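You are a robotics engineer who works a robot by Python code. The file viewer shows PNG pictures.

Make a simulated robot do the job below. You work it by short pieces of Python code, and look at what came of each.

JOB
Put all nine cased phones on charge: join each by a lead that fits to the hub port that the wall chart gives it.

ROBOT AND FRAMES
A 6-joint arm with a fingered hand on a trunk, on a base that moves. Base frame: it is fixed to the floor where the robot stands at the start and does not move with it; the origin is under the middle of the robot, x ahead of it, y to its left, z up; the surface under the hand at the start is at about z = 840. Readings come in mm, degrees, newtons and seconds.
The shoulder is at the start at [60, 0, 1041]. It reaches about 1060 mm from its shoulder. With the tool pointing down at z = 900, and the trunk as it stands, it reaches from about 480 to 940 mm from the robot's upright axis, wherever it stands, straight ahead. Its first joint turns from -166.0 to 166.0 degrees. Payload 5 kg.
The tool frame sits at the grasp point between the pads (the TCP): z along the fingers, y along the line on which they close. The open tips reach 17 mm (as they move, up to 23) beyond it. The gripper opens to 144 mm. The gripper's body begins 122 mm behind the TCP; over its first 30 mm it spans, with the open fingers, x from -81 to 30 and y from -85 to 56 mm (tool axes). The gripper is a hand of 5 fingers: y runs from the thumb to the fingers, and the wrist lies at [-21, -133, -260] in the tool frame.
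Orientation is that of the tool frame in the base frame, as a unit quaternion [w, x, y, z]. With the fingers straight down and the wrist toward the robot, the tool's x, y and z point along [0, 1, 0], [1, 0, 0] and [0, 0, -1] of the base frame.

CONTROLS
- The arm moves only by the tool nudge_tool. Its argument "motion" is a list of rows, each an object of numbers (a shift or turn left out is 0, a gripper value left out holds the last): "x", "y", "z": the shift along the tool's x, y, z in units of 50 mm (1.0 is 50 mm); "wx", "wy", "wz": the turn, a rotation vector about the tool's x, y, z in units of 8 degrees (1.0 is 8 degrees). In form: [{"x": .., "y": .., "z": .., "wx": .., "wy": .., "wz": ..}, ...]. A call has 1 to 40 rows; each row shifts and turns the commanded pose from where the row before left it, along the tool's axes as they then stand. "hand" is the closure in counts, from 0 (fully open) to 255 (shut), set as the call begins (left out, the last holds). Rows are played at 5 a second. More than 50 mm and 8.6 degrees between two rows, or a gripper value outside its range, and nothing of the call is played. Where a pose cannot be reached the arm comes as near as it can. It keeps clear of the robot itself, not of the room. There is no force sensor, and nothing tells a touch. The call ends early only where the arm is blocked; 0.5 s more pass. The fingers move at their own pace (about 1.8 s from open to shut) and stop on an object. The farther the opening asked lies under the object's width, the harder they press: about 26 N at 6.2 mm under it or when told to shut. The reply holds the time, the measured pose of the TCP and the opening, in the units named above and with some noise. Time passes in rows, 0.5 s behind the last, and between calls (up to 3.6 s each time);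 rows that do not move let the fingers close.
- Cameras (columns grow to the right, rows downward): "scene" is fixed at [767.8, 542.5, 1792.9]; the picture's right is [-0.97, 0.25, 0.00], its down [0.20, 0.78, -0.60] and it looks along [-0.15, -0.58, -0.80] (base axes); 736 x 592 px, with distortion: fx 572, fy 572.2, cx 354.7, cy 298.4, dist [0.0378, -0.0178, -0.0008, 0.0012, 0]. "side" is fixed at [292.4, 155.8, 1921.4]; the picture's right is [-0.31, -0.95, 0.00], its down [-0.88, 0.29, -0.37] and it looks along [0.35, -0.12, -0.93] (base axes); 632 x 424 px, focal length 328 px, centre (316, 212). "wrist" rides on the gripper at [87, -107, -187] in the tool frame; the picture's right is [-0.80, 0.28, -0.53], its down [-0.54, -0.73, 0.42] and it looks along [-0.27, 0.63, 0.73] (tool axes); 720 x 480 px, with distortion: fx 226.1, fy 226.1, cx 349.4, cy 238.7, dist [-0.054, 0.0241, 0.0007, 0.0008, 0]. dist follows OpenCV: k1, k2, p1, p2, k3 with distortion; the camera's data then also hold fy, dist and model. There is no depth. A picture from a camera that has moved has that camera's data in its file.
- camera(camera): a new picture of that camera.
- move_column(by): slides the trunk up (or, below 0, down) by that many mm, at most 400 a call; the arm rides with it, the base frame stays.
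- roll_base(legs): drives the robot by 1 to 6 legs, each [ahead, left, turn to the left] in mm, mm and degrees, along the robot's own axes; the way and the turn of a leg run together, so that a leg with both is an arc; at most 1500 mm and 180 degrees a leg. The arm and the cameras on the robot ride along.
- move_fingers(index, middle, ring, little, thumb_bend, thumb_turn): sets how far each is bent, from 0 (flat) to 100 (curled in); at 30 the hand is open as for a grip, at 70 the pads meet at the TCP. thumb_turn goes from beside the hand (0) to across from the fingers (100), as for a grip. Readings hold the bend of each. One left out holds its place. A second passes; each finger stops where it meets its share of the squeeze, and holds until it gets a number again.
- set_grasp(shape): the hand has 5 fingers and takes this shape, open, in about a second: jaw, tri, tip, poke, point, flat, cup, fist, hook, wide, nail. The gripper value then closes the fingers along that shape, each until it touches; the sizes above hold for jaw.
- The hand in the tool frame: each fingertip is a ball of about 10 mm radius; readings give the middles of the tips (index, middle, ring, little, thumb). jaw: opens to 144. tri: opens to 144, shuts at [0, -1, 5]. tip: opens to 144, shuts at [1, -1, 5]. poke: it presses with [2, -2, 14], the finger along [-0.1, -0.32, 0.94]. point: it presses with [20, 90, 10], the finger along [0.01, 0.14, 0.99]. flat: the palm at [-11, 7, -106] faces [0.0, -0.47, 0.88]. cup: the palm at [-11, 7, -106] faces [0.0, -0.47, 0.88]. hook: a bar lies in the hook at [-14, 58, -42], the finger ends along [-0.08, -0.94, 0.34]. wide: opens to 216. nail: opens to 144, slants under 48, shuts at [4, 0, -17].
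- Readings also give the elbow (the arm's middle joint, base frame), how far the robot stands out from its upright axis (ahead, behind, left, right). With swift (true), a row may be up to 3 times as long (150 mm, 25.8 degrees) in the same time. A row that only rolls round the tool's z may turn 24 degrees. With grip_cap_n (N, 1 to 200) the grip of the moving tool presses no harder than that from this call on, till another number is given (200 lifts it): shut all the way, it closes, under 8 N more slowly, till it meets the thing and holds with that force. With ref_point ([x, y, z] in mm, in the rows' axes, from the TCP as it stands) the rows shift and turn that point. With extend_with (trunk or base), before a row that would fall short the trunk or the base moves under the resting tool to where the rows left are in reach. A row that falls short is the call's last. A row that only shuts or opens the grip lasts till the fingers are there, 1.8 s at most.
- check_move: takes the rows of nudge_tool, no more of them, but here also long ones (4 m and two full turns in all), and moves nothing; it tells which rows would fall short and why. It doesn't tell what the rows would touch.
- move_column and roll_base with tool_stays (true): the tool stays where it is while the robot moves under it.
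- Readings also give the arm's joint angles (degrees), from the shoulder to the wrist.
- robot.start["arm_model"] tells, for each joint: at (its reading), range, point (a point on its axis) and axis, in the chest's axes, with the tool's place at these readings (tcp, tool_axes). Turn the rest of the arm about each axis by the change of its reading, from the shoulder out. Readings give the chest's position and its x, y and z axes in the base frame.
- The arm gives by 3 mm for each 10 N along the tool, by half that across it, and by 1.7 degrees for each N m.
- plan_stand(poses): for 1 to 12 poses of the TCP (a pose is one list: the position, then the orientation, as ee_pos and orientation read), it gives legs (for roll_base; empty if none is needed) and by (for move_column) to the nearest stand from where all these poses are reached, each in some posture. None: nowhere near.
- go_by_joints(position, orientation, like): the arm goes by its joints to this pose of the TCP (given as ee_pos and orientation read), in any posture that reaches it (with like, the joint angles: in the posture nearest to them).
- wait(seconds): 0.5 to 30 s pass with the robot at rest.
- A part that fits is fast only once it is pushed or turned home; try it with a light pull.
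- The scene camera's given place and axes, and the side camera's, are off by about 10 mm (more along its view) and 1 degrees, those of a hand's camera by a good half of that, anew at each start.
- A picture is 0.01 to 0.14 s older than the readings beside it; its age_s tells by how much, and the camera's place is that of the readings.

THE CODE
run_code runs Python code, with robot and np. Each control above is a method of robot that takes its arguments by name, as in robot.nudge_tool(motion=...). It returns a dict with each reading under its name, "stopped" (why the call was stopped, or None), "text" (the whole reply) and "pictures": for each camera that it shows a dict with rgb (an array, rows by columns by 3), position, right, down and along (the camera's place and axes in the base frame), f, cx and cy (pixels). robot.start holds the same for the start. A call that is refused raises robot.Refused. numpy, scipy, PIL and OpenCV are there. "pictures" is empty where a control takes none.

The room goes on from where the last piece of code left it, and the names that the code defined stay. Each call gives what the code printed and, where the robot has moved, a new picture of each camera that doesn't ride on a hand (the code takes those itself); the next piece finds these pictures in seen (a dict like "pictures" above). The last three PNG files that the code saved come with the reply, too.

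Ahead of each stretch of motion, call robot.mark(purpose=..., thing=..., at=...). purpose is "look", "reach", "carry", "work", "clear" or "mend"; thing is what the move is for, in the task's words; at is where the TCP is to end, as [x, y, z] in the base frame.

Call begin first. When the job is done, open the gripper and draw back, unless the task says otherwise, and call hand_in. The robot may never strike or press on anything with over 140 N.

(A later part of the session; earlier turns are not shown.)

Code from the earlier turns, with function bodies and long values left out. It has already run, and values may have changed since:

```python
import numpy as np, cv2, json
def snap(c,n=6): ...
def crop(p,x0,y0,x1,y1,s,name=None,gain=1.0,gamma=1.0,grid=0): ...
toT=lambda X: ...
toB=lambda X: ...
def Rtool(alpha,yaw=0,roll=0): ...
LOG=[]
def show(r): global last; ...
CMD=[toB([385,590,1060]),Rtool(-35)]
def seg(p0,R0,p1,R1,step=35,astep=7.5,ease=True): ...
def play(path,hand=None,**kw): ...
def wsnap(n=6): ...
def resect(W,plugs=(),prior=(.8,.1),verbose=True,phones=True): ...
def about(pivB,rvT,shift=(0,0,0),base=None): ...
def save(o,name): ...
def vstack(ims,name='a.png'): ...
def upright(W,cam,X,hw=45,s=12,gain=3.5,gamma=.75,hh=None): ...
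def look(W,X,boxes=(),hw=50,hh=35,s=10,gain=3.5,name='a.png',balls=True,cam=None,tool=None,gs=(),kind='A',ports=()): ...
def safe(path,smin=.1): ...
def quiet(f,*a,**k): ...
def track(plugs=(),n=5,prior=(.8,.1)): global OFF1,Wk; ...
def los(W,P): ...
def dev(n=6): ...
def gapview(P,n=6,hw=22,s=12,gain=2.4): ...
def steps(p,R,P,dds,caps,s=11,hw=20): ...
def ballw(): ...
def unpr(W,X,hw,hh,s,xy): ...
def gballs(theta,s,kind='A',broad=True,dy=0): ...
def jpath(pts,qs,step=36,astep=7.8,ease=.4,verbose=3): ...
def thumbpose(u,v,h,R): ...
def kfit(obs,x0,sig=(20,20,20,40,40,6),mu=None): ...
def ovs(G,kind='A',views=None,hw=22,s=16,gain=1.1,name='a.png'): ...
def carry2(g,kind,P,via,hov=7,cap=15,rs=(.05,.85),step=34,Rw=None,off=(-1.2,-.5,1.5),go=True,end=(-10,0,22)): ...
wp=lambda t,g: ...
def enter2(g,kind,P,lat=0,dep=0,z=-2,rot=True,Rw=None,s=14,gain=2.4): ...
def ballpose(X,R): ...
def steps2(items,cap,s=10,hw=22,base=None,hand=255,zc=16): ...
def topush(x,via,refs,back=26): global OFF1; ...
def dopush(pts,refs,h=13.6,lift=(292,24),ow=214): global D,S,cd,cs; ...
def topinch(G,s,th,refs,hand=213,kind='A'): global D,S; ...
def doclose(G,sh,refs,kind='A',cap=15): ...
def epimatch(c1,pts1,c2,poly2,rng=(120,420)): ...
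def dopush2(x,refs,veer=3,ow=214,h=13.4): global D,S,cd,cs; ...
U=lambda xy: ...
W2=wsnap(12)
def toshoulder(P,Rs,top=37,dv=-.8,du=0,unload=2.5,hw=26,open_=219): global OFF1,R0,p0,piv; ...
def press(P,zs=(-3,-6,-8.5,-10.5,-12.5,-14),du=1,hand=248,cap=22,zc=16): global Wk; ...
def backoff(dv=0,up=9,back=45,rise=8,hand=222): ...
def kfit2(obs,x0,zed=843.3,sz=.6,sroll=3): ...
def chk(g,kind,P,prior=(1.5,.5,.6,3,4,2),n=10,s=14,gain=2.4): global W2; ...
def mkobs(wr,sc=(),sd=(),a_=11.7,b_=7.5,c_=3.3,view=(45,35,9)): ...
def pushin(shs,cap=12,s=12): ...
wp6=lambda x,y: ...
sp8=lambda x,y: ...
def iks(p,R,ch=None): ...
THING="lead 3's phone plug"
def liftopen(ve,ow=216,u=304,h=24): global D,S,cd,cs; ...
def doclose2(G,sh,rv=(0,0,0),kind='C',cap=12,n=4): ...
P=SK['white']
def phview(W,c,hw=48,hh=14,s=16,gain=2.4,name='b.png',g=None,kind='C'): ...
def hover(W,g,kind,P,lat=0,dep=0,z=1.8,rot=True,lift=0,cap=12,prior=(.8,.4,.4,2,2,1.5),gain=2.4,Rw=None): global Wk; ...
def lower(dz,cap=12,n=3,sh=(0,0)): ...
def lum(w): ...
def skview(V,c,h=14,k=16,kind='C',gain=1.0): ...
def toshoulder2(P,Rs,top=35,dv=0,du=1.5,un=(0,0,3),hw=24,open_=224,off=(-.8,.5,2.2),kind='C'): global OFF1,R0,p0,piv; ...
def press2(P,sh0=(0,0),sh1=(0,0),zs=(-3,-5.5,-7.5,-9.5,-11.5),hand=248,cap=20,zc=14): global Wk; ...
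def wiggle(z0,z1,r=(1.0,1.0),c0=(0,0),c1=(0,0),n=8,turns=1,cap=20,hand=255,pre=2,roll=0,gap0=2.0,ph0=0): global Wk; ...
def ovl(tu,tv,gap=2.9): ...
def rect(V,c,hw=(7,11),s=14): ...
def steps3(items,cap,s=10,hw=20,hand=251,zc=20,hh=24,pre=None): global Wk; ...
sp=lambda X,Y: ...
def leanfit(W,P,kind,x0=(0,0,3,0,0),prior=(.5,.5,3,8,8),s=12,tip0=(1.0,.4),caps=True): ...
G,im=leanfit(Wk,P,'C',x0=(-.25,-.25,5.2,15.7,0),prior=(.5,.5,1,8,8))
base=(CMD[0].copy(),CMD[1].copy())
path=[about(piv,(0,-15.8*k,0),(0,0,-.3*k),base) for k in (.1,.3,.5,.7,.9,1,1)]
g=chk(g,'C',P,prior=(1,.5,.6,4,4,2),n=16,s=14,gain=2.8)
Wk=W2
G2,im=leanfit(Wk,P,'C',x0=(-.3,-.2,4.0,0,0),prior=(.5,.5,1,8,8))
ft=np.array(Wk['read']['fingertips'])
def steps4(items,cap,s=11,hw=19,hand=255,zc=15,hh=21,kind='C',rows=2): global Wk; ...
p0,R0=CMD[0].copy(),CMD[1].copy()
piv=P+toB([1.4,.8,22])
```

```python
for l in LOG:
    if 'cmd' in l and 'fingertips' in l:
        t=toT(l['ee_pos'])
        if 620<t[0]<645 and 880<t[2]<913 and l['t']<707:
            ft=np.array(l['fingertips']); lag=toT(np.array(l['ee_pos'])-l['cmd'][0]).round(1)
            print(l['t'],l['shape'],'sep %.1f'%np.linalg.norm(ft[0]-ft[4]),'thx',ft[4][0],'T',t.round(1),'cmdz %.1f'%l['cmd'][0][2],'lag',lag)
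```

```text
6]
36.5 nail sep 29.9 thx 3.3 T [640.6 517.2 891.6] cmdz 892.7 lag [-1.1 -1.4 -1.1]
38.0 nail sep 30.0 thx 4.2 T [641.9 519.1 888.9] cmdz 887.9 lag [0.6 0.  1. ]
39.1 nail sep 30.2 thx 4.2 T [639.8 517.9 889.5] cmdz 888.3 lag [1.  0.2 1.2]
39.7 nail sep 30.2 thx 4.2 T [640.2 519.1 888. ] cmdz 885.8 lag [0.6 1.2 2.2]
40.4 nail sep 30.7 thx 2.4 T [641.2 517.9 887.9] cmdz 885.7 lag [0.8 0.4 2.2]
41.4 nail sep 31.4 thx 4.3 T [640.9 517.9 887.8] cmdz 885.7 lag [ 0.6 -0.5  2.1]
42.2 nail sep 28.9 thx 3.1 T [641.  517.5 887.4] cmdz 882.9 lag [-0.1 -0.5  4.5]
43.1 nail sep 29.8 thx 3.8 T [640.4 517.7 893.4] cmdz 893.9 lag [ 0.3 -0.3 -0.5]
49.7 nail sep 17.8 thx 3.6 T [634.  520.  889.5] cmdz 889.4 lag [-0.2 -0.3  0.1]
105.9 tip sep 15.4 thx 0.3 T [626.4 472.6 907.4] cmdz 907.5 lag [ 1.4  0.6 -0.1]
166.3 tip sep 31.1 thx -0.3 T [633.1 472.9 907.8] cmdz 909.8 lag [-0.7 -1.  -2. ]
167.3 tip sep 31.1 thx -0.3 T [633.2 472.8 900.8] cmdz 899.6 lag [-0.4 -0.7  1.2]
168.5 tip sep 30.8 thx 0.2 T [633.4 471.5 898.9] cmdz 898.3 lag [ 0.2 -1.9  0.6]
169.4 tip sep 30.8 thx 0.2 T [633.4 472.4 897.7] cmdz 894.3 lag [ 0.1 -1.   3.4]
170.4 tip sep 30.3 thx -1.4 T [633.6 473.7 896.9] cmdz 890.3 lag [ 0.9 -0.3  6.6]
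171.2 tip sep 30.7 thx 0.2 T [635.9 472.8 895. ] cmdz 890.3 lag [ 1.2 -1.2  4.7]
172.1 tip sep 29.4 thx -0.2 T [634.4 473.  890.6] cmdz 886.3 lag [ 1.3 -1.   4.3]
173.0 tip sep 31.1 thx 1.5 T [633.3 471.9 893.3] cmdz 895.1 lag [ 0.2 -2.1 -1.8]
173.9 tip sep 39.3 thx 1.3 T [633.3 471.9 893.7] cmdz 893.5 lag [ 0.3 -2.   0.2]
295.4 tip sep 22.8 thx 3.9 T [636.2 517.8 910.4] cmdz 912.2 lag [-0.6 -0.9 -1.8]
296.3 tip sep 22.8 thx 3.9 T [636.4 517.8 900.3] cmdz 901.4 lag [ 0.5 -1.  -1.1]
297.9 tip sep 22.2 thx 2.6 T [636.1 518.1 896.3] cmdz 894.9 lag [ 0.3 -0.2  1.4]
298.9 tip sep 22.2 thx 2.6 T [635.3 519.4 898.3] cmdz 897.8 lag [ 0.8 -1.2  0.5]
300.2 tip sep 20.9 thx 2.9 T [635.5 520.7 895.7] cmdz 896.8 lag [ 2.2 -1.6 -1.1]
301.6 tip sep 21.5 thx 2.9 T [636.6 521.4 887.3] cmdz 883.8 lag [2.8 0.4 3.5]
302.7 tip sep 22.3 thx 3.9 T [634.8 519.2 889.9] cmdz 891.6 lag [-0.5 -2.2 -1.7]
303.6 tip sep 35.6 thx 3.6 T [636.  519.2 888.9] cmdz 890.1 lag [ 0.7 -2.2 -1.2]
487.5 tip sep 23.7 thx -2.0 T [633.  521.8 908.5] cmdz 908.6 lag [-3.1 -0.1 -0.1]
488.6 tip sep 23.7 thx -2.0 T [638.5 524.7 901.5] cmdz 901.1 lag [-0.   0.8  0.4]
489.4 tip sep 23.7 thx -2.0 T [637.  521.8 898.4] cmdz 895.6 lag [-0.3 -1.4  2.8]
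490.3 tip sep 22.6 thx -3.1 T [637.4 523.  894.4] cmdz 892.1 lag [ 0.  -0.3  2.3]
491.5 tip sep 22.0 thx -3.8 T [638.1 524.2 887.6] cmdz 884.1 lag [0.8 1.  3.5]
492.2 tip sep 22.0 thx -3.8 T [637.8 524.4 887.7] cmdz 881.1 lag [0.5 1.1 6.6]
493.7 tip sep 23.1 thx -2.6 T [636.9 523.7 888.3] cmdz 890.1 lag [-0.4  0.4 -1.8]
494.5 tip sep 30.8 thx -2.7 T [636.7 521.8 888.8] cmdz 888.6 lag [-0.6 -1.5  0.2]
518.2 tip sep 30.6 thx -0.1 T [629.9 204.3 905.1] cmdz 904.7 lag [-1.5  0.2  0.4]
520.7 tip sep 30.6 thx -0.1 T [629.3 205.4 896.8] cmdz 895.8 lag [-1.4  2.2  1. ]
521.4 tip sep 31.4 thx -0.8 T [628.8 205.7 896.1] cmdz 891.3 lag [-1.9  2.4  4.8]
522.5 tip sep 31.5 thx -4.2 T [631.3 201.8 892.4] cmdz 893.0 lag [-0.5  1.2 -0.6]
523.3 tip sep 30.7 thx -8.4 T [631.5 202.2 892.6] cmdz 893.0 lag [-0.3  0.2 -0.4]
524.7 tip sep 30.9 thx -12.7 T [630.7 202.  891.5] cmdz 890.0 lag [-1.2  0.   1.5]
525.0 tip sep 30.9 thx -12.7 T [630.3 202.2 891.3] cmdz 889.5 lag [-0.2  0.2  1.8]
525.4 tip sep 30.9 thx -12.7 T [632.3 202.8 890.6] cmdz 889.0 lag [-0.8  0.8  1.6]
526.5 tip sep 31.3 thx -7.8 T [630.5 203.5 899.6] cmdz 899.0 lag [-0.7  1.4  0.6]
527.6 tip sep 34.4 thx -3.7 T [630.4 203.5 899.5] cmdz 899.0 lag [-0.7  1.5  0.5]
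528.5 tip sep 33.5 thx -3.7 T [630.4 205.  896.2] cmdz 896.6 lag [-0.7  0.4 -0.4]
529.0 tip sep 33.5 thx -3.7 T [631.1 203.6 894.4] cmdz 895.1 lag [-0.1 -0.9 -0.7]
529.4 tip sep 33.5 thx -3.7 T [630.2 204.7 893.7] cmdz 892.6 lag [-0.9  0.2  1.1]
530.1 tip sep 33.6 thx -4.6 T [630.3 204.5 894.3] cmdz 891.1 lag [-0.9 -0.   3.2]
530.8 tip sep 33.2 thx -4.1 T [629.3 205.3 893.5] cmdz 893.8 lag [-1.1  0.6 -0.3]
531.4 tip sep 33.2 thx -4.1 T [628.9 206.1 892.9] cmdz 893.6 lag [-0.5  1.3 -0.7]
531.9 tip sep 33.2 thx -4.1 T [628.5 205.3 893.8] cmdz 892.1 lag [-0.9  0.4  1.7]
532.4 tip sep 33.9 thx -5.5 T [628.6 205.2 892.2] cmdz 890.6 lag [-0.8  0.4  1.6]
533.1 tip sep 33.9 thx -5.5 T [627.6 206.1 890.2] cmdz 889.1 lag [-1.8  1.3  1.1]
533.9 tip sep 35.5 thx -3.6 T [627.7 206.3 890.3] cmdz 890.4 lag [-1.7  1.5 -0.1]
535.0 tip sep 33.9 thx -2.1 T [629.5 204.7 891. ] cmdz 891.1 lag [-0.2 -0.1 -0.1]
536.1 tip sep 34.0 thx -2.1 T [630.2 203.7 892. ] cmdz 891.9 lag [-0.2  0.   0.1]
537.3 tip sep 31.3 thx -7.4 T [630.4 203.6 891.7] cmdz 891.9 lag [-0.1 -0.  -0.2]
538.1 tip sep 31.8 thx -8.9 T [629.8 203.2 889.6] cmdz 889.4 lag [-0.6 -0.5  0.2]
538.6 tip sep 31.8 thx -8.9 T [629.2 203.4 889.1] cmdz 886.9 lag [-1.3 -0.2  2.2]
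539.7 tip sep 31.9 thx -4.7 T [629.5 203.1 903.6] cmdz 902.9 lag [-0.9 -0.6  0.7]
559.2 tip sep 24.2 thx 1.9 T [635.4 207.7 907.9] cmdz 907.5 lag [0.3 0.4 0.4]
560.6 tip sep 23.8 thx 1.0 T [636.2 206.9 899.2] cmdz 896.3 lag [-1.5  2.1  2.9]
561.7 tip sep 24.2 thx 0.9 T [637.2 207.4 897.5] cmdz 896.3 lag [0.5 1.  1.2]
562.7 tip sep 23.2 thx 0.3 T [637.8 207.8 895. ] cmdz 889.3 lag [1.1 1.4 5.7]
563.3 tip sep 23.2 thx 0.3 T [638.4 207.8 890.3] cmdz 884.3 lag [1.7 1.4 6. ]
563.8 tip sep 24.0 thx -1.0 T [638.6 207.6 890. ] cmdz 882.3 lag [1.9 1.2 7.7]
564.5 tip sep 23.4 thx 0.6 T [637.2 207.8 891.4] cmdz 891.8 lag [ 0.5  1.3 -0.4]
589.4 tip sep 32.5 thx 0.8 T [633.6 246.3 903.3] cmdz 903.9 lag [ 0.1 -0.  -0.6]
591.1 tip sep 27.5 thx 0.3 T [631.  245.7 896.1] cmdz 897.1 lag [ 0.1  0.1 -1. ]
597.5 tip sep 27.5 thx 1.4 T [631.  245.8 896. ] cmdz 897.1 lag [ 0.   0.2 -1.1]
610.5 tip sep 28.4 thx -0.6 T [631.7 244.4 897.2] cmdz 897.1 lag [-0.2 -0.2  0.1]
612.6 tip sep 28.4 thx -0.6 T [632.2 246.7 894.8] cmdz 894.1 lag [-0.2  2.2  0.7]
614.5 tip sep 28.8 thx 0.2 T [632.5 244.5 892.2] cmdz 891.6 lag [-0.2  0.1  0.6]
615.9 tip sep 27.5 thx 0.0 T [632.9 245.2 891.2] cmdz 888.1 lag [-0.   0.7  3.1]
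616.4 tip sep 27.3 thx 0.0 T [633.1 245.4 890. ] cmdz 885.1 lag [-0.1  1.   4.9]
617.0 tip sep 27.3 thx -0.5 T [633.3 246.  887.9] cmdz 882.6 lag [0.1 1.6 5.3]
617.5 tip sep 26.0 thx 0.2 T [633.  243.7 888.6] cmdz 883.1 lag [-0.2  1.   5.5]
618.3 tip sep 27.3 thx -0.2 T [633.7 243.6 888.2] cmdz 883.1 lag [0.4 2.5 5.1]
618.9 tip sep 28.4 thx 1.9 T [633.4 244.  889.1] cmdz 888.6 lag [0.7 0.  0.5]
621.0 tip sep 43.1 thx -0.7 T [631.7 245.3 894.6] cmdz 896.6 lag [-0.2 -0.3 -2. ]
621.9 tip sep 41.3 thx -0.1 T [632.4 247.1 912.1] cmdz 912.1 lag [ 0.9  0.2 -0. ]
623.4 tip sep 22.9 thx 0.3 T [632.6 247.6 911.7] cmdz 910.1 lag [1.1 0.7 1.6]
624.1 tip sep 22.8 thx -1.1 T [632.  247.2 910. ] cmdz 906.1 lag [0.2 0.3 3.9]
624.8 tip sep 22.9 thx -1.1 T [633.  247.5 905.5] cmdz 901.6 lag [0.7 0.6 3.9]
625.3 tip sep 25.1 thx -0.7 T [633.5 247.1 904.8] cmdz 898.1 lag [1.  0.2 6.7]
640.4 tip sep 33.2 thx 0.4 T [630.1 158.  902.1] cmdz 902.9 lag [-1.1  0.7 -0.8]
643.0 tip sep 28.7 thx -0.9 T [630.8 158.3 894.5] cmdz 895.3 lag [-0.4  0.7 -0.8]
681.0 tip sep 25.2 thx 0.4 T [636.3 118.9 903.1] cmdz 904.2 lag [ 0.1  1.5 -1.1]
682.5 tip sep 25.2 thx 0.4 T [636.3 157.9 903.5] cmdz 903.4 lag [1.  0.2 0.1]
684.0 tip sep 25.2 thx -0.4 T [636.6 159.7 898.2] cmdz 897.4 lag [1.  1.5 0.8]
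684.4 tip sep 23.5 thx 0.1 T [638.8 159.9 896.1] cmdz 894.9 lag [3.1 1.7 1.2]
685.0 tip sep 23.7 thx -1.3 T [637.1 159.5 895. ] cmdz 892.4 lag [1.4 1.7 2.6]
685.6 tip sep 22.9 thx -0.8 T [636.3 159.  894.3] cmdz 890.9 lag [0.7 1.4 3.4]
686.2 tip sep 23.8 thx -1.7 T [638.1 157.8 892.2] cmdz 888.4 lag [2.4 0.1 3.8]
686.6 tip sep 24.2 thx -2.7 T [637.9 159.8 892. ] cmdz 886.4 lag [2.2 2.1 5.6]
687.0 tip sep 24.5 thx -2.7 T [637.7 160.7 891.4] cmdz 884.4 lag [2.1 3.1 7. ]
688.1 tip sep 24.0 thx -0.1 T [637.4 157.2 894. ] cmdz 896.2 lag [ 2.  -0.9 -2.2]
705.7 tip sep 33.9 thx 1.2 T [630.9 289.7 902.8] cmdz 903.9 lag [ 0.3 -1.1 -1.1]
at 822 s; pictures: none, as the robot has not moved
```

```python
steps4([((-.2,-.8,-5.2),(2,0,0)),((-.5,-1.0,-7.2),(3,0,0))],cap=22)
```

```text
(-0.2, -0.8, -5.2) (2, 0, 0) t 822.7 z 1017.9 lag [1.5 3.8 5.6] w 3.1 [14.1 11.6  6.8] [-1.9 -8.6  3.1] balls [-3.  16.1 10.8] [ 4.4 -5.8 22.8]
(-0.5, -1.0, -7.2) (3, 0, 0) t 823.1 z 1017.8 lag [1.2 3.  7.5] w 3.1 [14.5 12.6  7.1] [-1.8 -7.4  2.7] balls [-3.5 16.5 10.6] [ 3.4 -5.6 22.8]
at 823 s; pictures: scene, side, a.png
```

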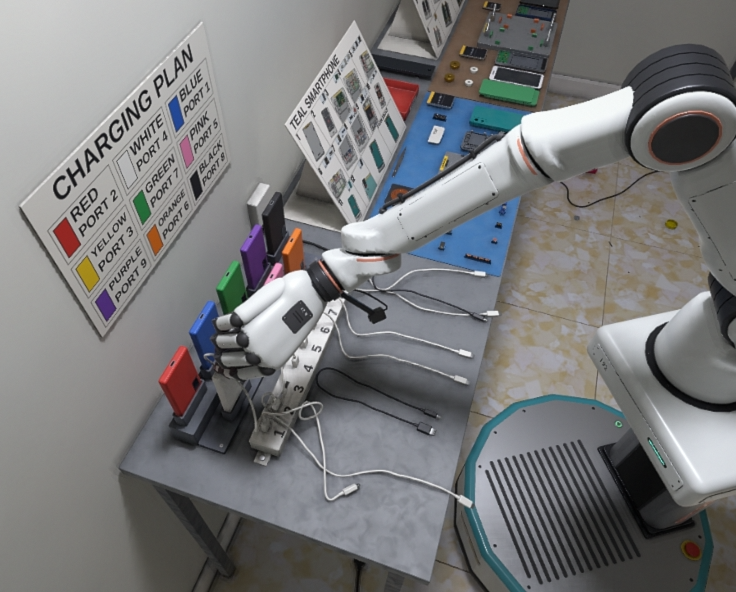

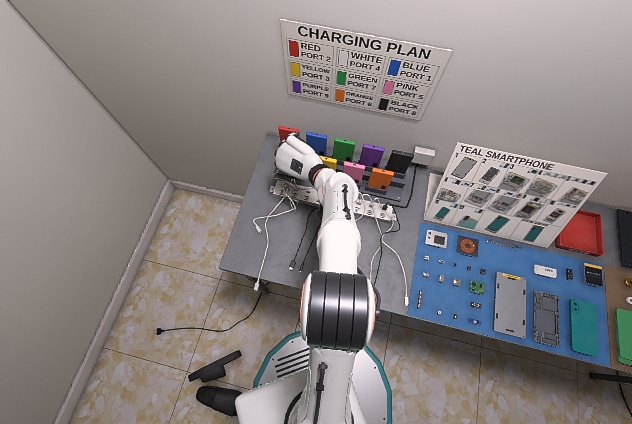

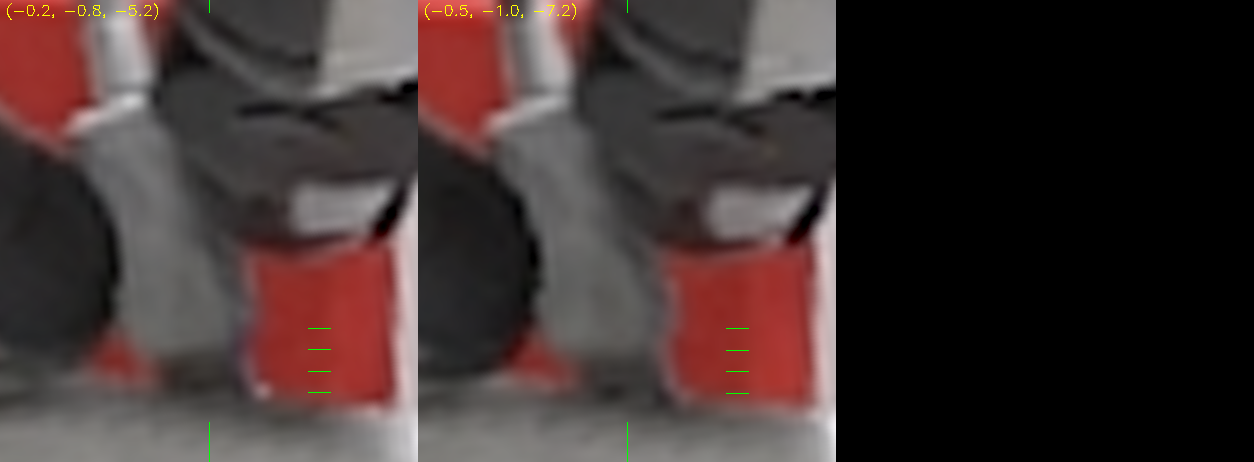

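```python
c=(CMD[0].copy(),CMD[1].copy())
e=(c[0]+toB([.3,3.0,6.5]),c[1])
robot.mark(purpose='mend',thing=THING,at=list(e[0]))
play(safe([(c[0]+toB([0,.7,1.0]),c[1]),(c[0]+toB([.2,2.2,4.0]),c[1]),e,e]),hand=208,grip_cap_n=12)
track(n=16)
look(Wk,P+[0,0,20],hw=28,hh=32,s=12,gain=2.8,tool=Wk['tool'],cam=Wk['camr'],ports=[P],name='b.png',kind='C')
ft=np.array(Wk['read']['fingertips']); print('balls',toT(Wk['tool'][0]+Wk['tool'][1]@ft[0]-P),toT(Wk['tool'][0]+Wk['tool'][1]@ft[4]-P))
G,im=leanfit(Wk,P,'C',x0=(-.5,-.5,3.7,0,17),prior=(.5,.7,1,5,8)); save(im,'a.png'); print(toT(G[0]-P))
```

```text
rows 4 jstep 1 smin 0.26 [ 24.  34. 102. -54. -46.  -4.] [ 24.  35. 102. -54. -46.  -4.] cam z 1038
t 824.4 T [ 710.675  480.153 1017.7  ] alpha 53.2 y [-0.029  0.988  0.154] w 26.7 stop None q [23.7, 34.3, 0.0, 101.9, -54.5, -45.8, -3.4] chest [50.5, 201.7, 1167.9]
   n 4 cmd [ 709.92   479.36  1016.784] meas-cmd [0.755 0.793 0.916] rot [ 0.089 -0.029  0.046] tips [0.6, 24.6, 6.1] [0.2, -25.1, 2.3]
resect n 6 5 cost 29/111 d [ 1.014 -1.948  0.586  0.048 -0.075  0.02 ] tool [ 709.321  479.671 1018.296] -cmd [-0.599  0.311  1.512] rot [-0.002  0.094  0.094]
balls [ 2.168 26.926 24.336] [  0.875 -22.653  19.338]
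tip 0.39 -0.43 gap 4.24 lean u -1.4 v 18.2 cost 2.10
[-0.055  5.311 15.219]
at 824 s; pictures: scene, side, b.png, a.png
```

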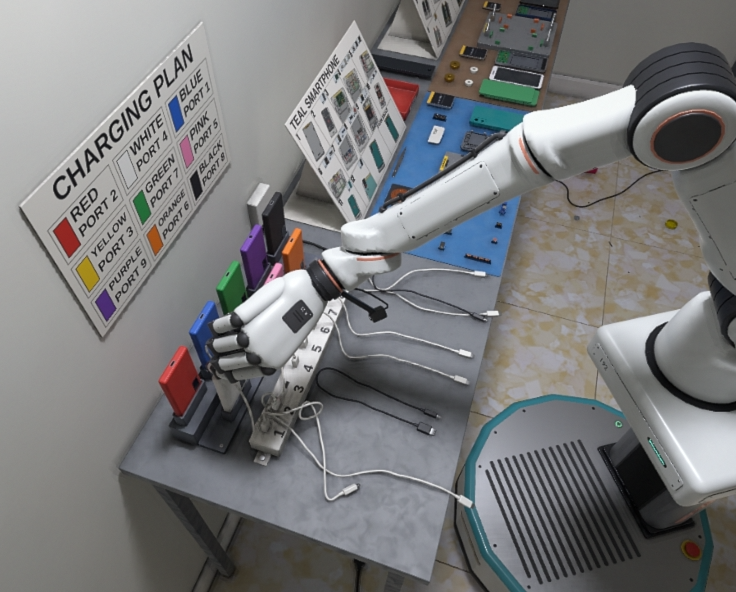

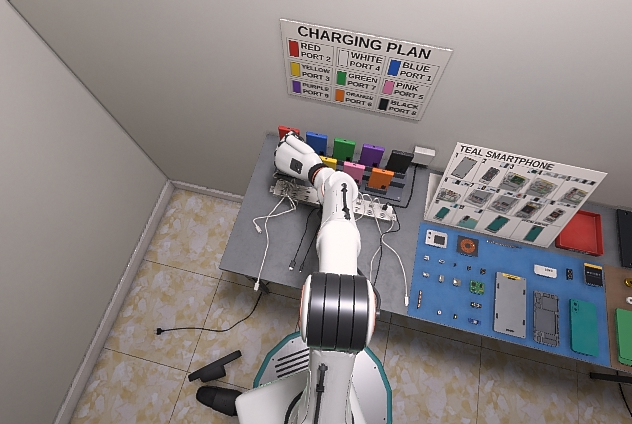

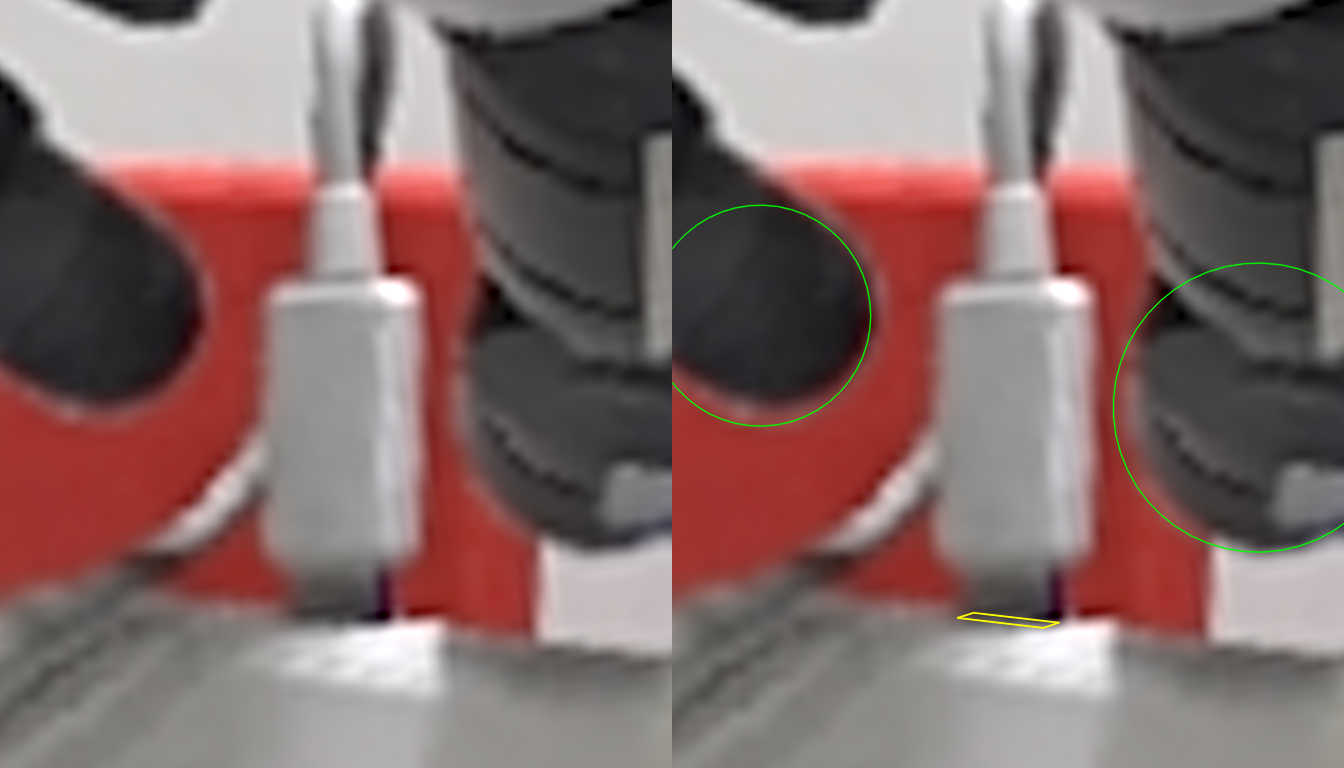

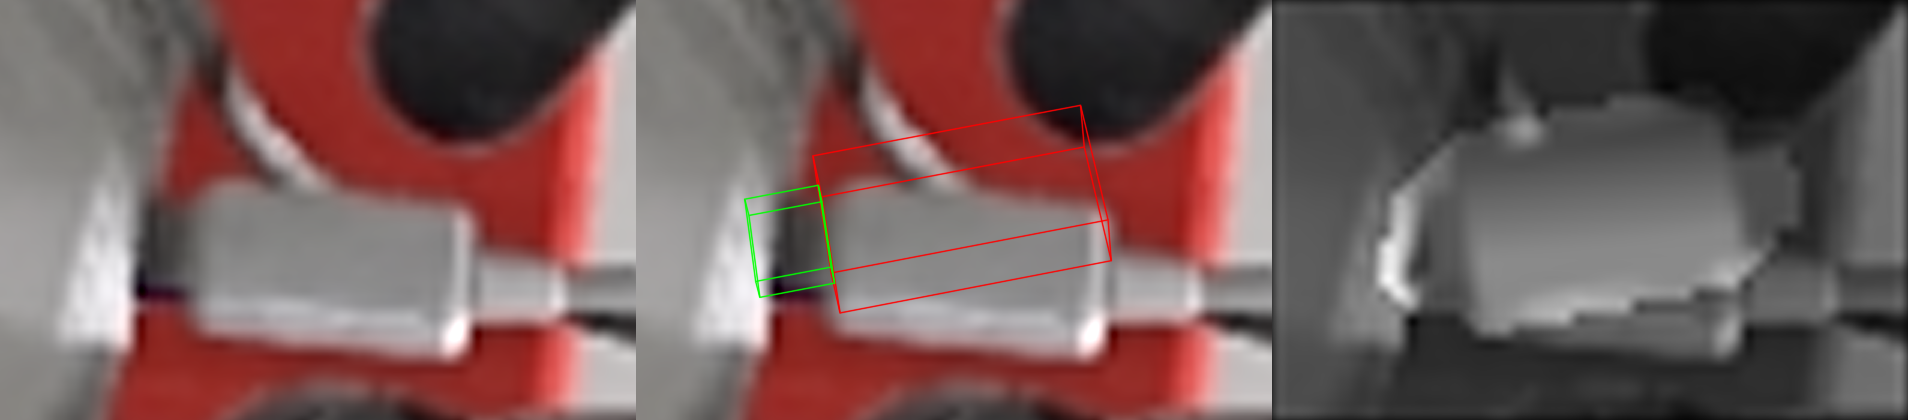

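```python
ims=[]
for l0 in [(-5,-3),(0,0),(5,3)]:
    G,im=leanfit(Wk,P,'C',x0=(-.5,-.5,4.6,*l0),s=10); ims.append(im); print(toT(G[0]-P))
vstack(ims,'a.png')
V=snap('scene',12); save(crop(V,185,325,255,415,11,gain=1.2),'b.png')
o,pr,sc=upright(Wk,Wk['camr'],P+[0,0,35],hw=70,hh=60,s=7,gain=2.6); save(o,'c.png')
```

```text
tip 0.48 -0.17 gap 4.09 lean u 3.0 v 1.4 cost 1.82
[ 1.446  0.268 15.961]
tip 0.50 -0.17 gap 4.09 lean u 3.0 v 1.4 cost 1.77
[ 1.447  0.272 15.965]
tip 0.41 -0.17 gap 4.12 lean u 7.4 v 3.7 cost 1.82
[ 2.786  0.997 15.83 ]
at 824 s; pictures: a.png, b.png, c.png
```

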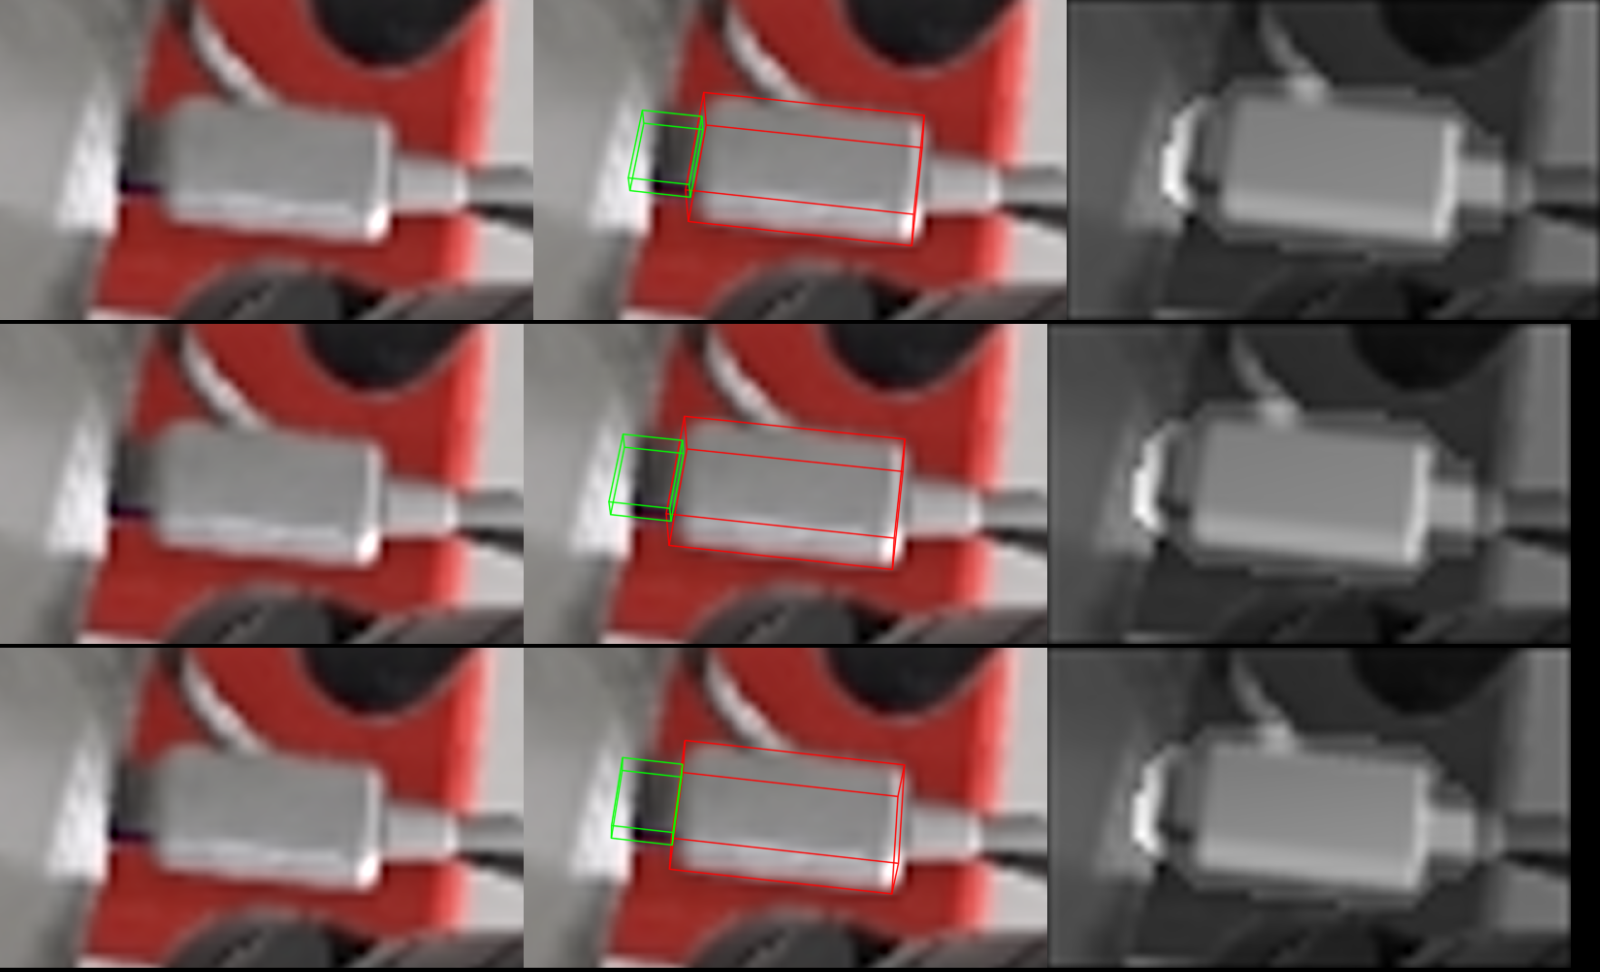

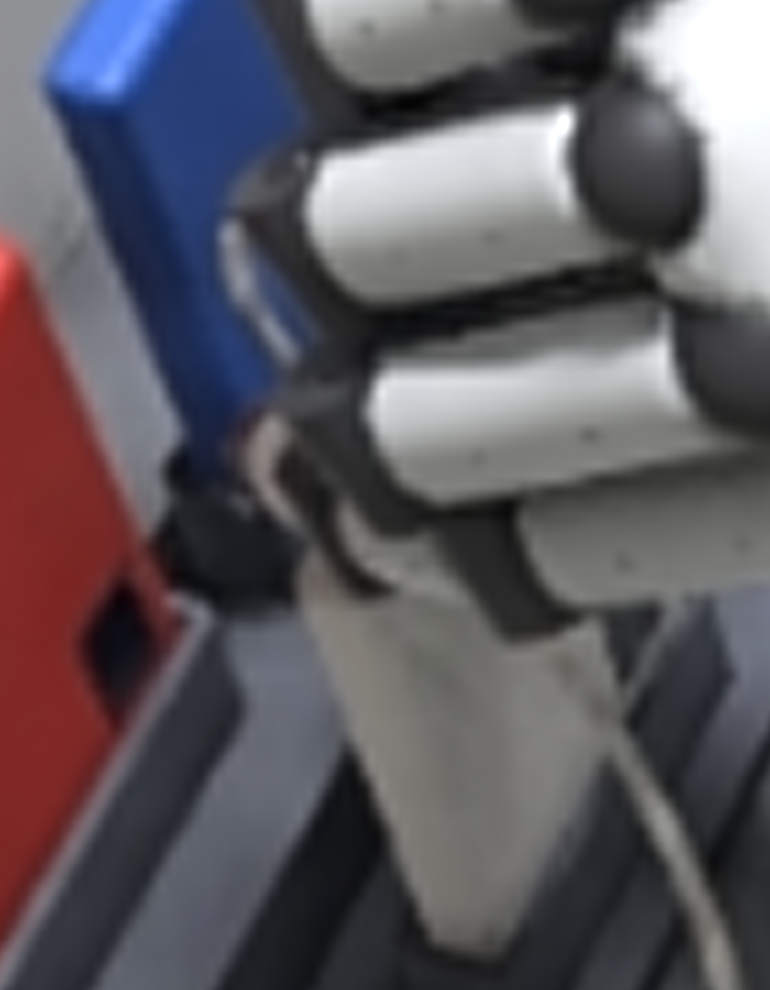

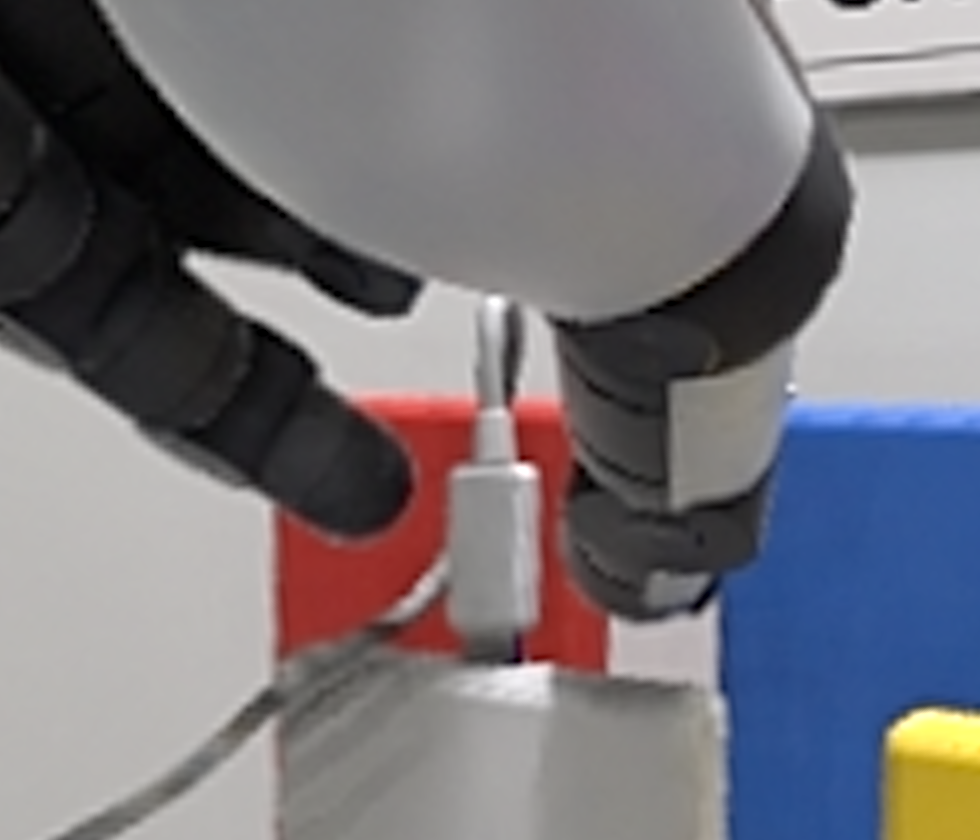

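```python
OFF1=np.array([-.7,.4,2.0])
e=ballpose(P+toB([1.2,-.7,37.2]),Rtool(54,0,7))
robot.mark(purpose='work',thing=THING,at=list(e[0]))
path=seg(CMD[0],CMD[1],e[0],e[1],4,ease=False)
play(safe(path+[e]),hand=226,grip_cap_n=10)
track(n=12)
look(Wk,P+[0,0,22],hw=24,hh=28,s=14,gain=2.6,tool=Wk['tool'],cam=Wk['camr'],ports=[P],name='b.png',kind='C')
ft=np.array(Wk['read']['fingertips']); print('balls',toT(Wk['tool'][0]+Wk['tool'][1]@ft[0]-P),toT(Wk['tool'][0]+Wk['tool'][1]@ft[4]-P))
G,im=leanfit(Wk,P,'C',x0=(-.5,-.5,4.1,2,1)); save(im,'a.png'); print(toT(G[0]-P))
V=snap('scene',12); save(crop(V,185,325,255,415,11,gain=1.2),'c.png')
```

```text
rows 5 jstep 1 smin 0.24 [ 23.  32. 102. -54. -45.  -6.] [ 23.  34. 103. -53. -42.  -4.] cam z 1047
t 825.9 T [ 709.222  477.427 1033.6  ] alpha 54.2 y [-0.001  0.992  0.124] w 14.4 stop None q [22.7, 31.6, 0.0, 103.2, -53.9, -42.0, -5.7] chest [50.5, 201.7, 1167.9]
   n 5 cmd [ 709.387  477.286 1032.365] meas-cmd [-0.165  0.141  1.235] rot [0.095 0.016 0.086] tips [1.3, 18.2, 6.5] [0.0, -18.1, 3.9]
resect n 6 6 cost 32/129 d [ 1.073 -0.997 -0.548 -0.002  0.001  0.025] tool [ 708.997  477.433 1034.663] -cmd [-0.39   0.147  2.298] rot [0.115 0.162 0.16 ]
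balls [ 2.532 18.293 38.47 ] [  1.288 -18.051  36.537]
tip 0.34 -0.05 gap 4.36 lean u 3.2 v 1.1 cost 1.85
[ 1.38   0.292 16.226]
at 826 s; pictures: scene, side, b.png, a.png, c.png
```

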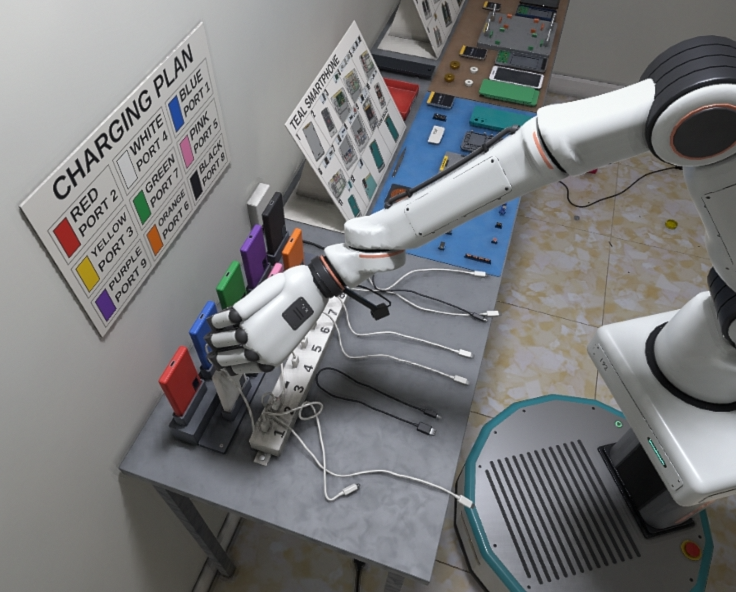

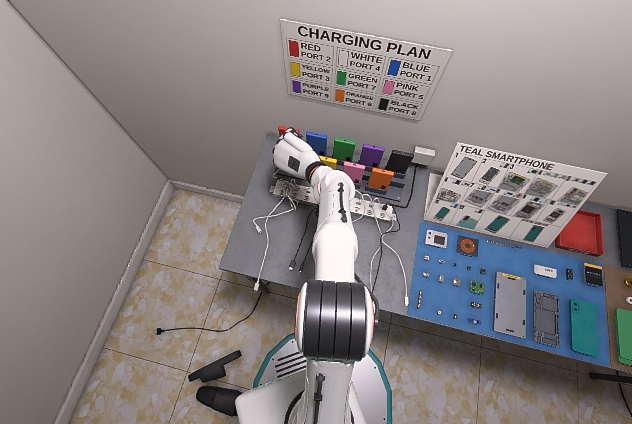

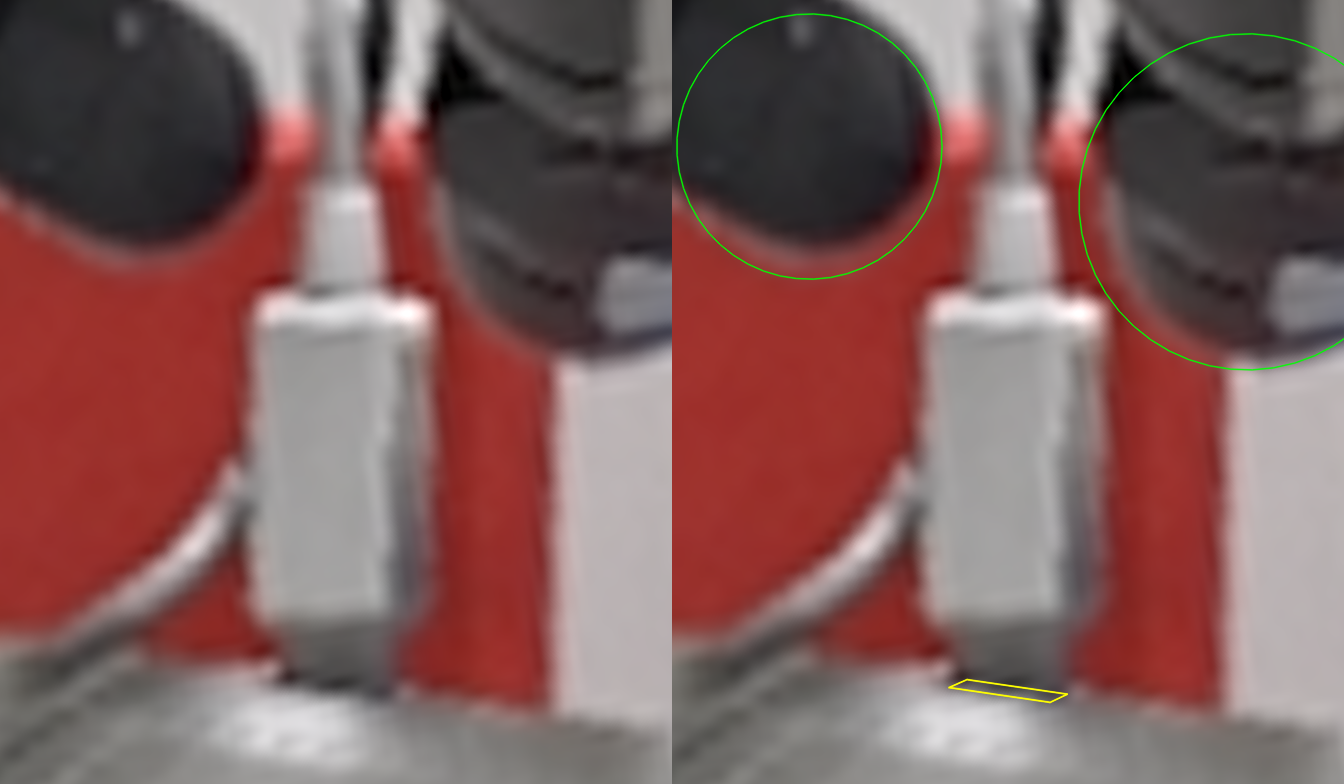

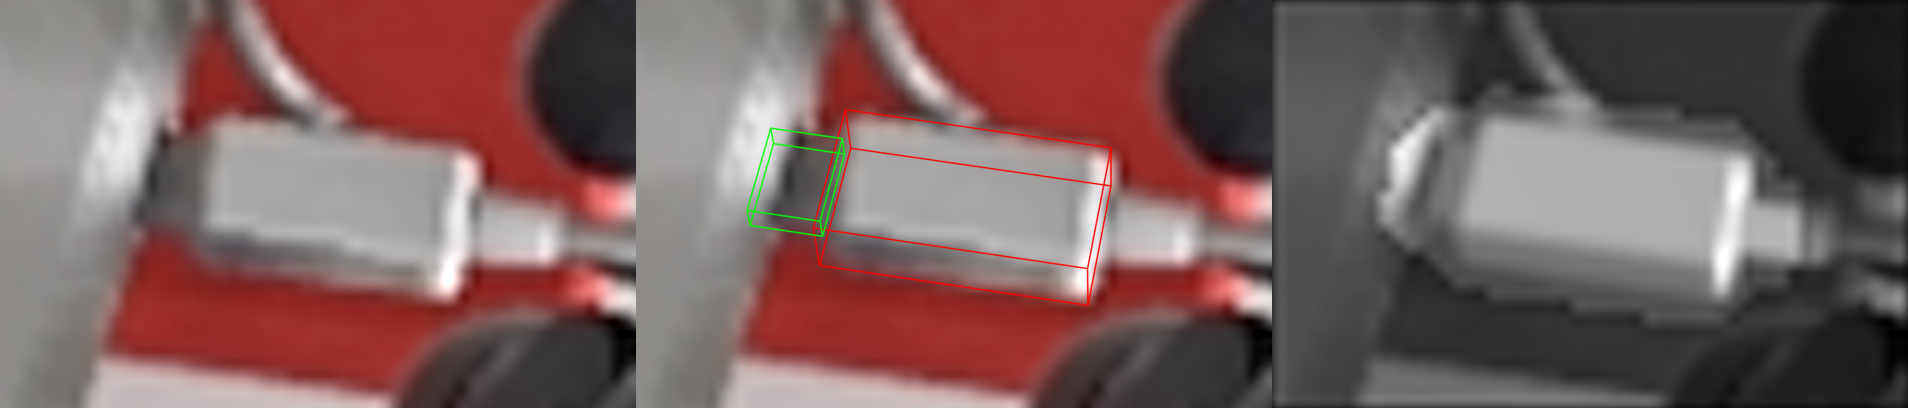

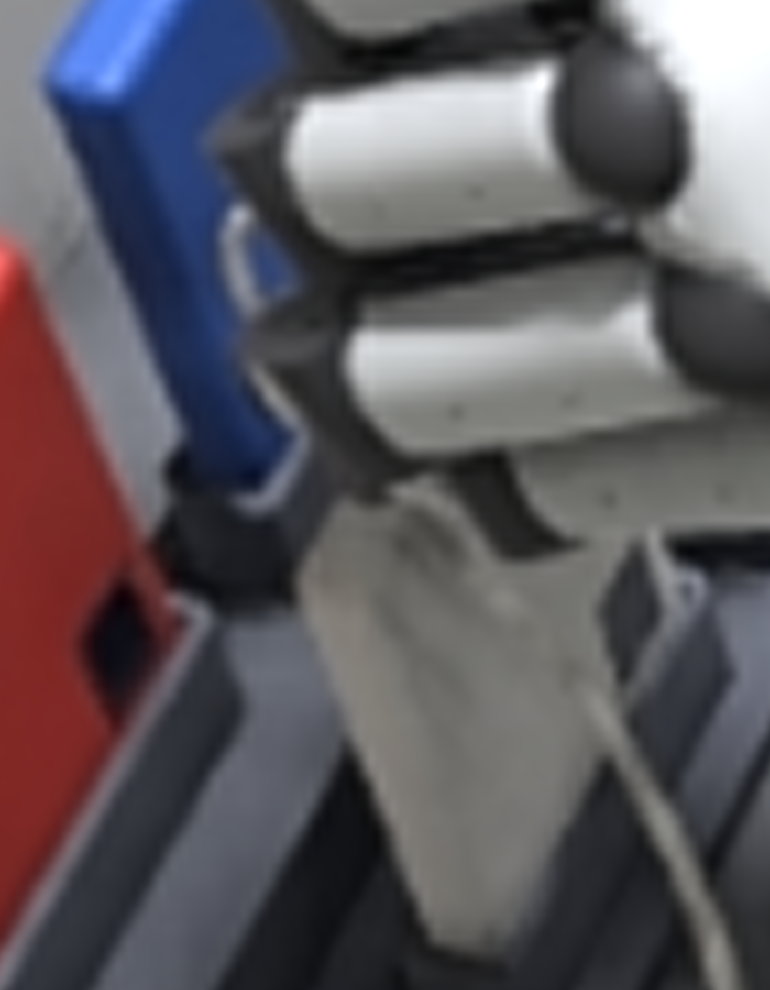

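```python
p0,R0=CMD[0].copy(),CMD[1].copy(); piv=P+[0,0,35]
robot.mark(purpose='work',thing=THING,at=list(p0+[0,0,-11]))
play([(p0,R0)]*4,hand=247,grip_cap_n=10)
steps4([((0,-.2,-2.5),(0,0,0)),((-.4,-.5,-4.5),(0,0,0))],cap=30,hand=247,zc=20,hh=26,hw=20)
```

```text
t 827.4 T [ 709.138  477.373 1033.7  ] alpha 54.2 y [-0.001  0.992  0.124] w 6.4 stop None q [22.7, 31.6, 0.0, 103.2, -53.8, -42.1, -5.7] chest [50.5, 201.8, 1167.9]
   n 4 cmd [ 709.387  477.286 1032.365] meas-cmd [-0.249  0.087  1.335] rot [0.095 0.016 0.086] tips [2.0, 10.2, 5.7] [0.9, -11.7, 3.5]
(0, -0.2, -2.5) (0, 0, 0) t 828.3 z 1033.8 lag [-1.   0.2  4. ] w 5.0 [ 2.  10.2  5.7] [  0.1 -12.    3.1] balls [ 0.9 10.2 36.6] [  0.  -12.2  36.8]
(-0.4, -0.5, -4.5) (0, 0, 0) t 829.2 z 1031.8 lag [-0.4  0.7  4. ] w 3.8 [ 2.1 10.9  5.4] [ -0.8 -12.2   4.5] balls [ 0.8 11.1 34.8] [  1.8 -12.1  34.7]
at 829 s; pictures: scene, side, a.png
```

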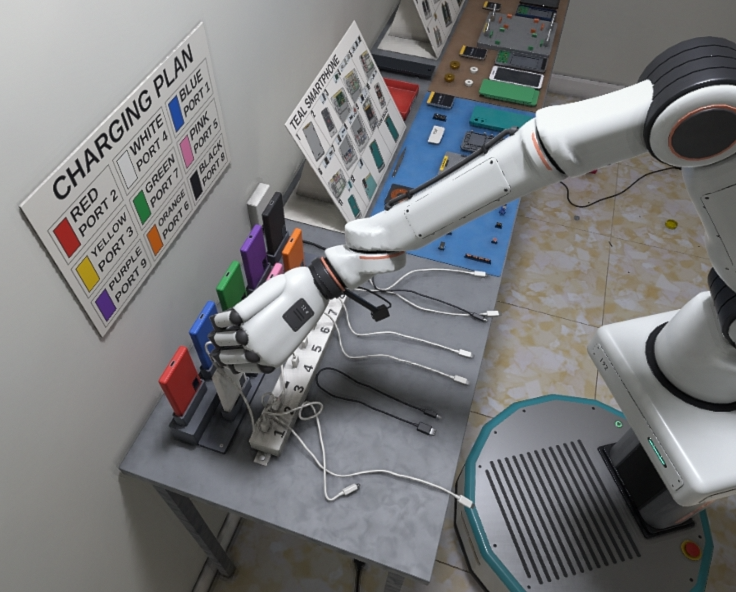

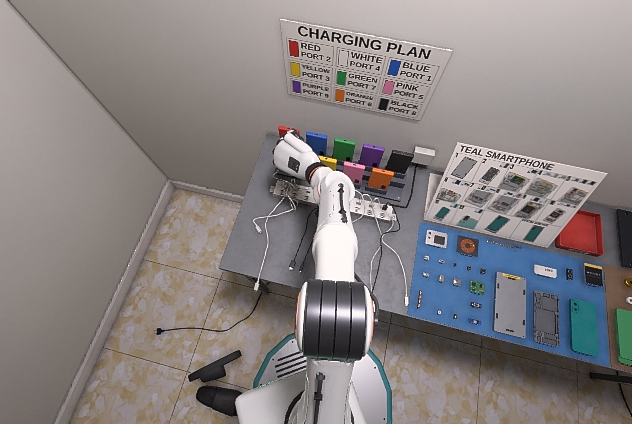

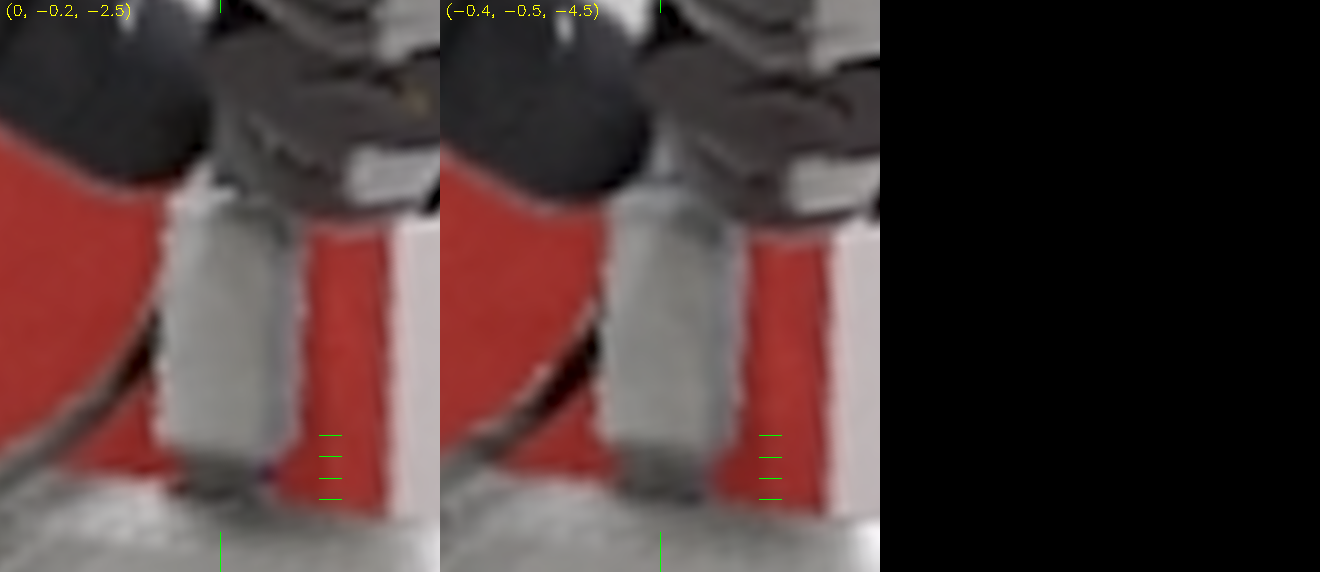

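```python
steps4([((-.8,-.2,-6.8),(0,0,0))],cap=40,hand=247,zc=20,hh=26,hw=20,s=14)
```

```text
(-0.8, -0.2, -6.8) (0, 0, 0) t 830.1 z 1030.2 lag [-1.2  0.3  4.7] w 2.6 [ 2.2 11.2  5.3] [ -2.  -12.2   3.6] balls [-0.5 11.3 33.2] [  0.6 -12.4  34.6]
at 830 s; pictures: scene, side, a.png
```

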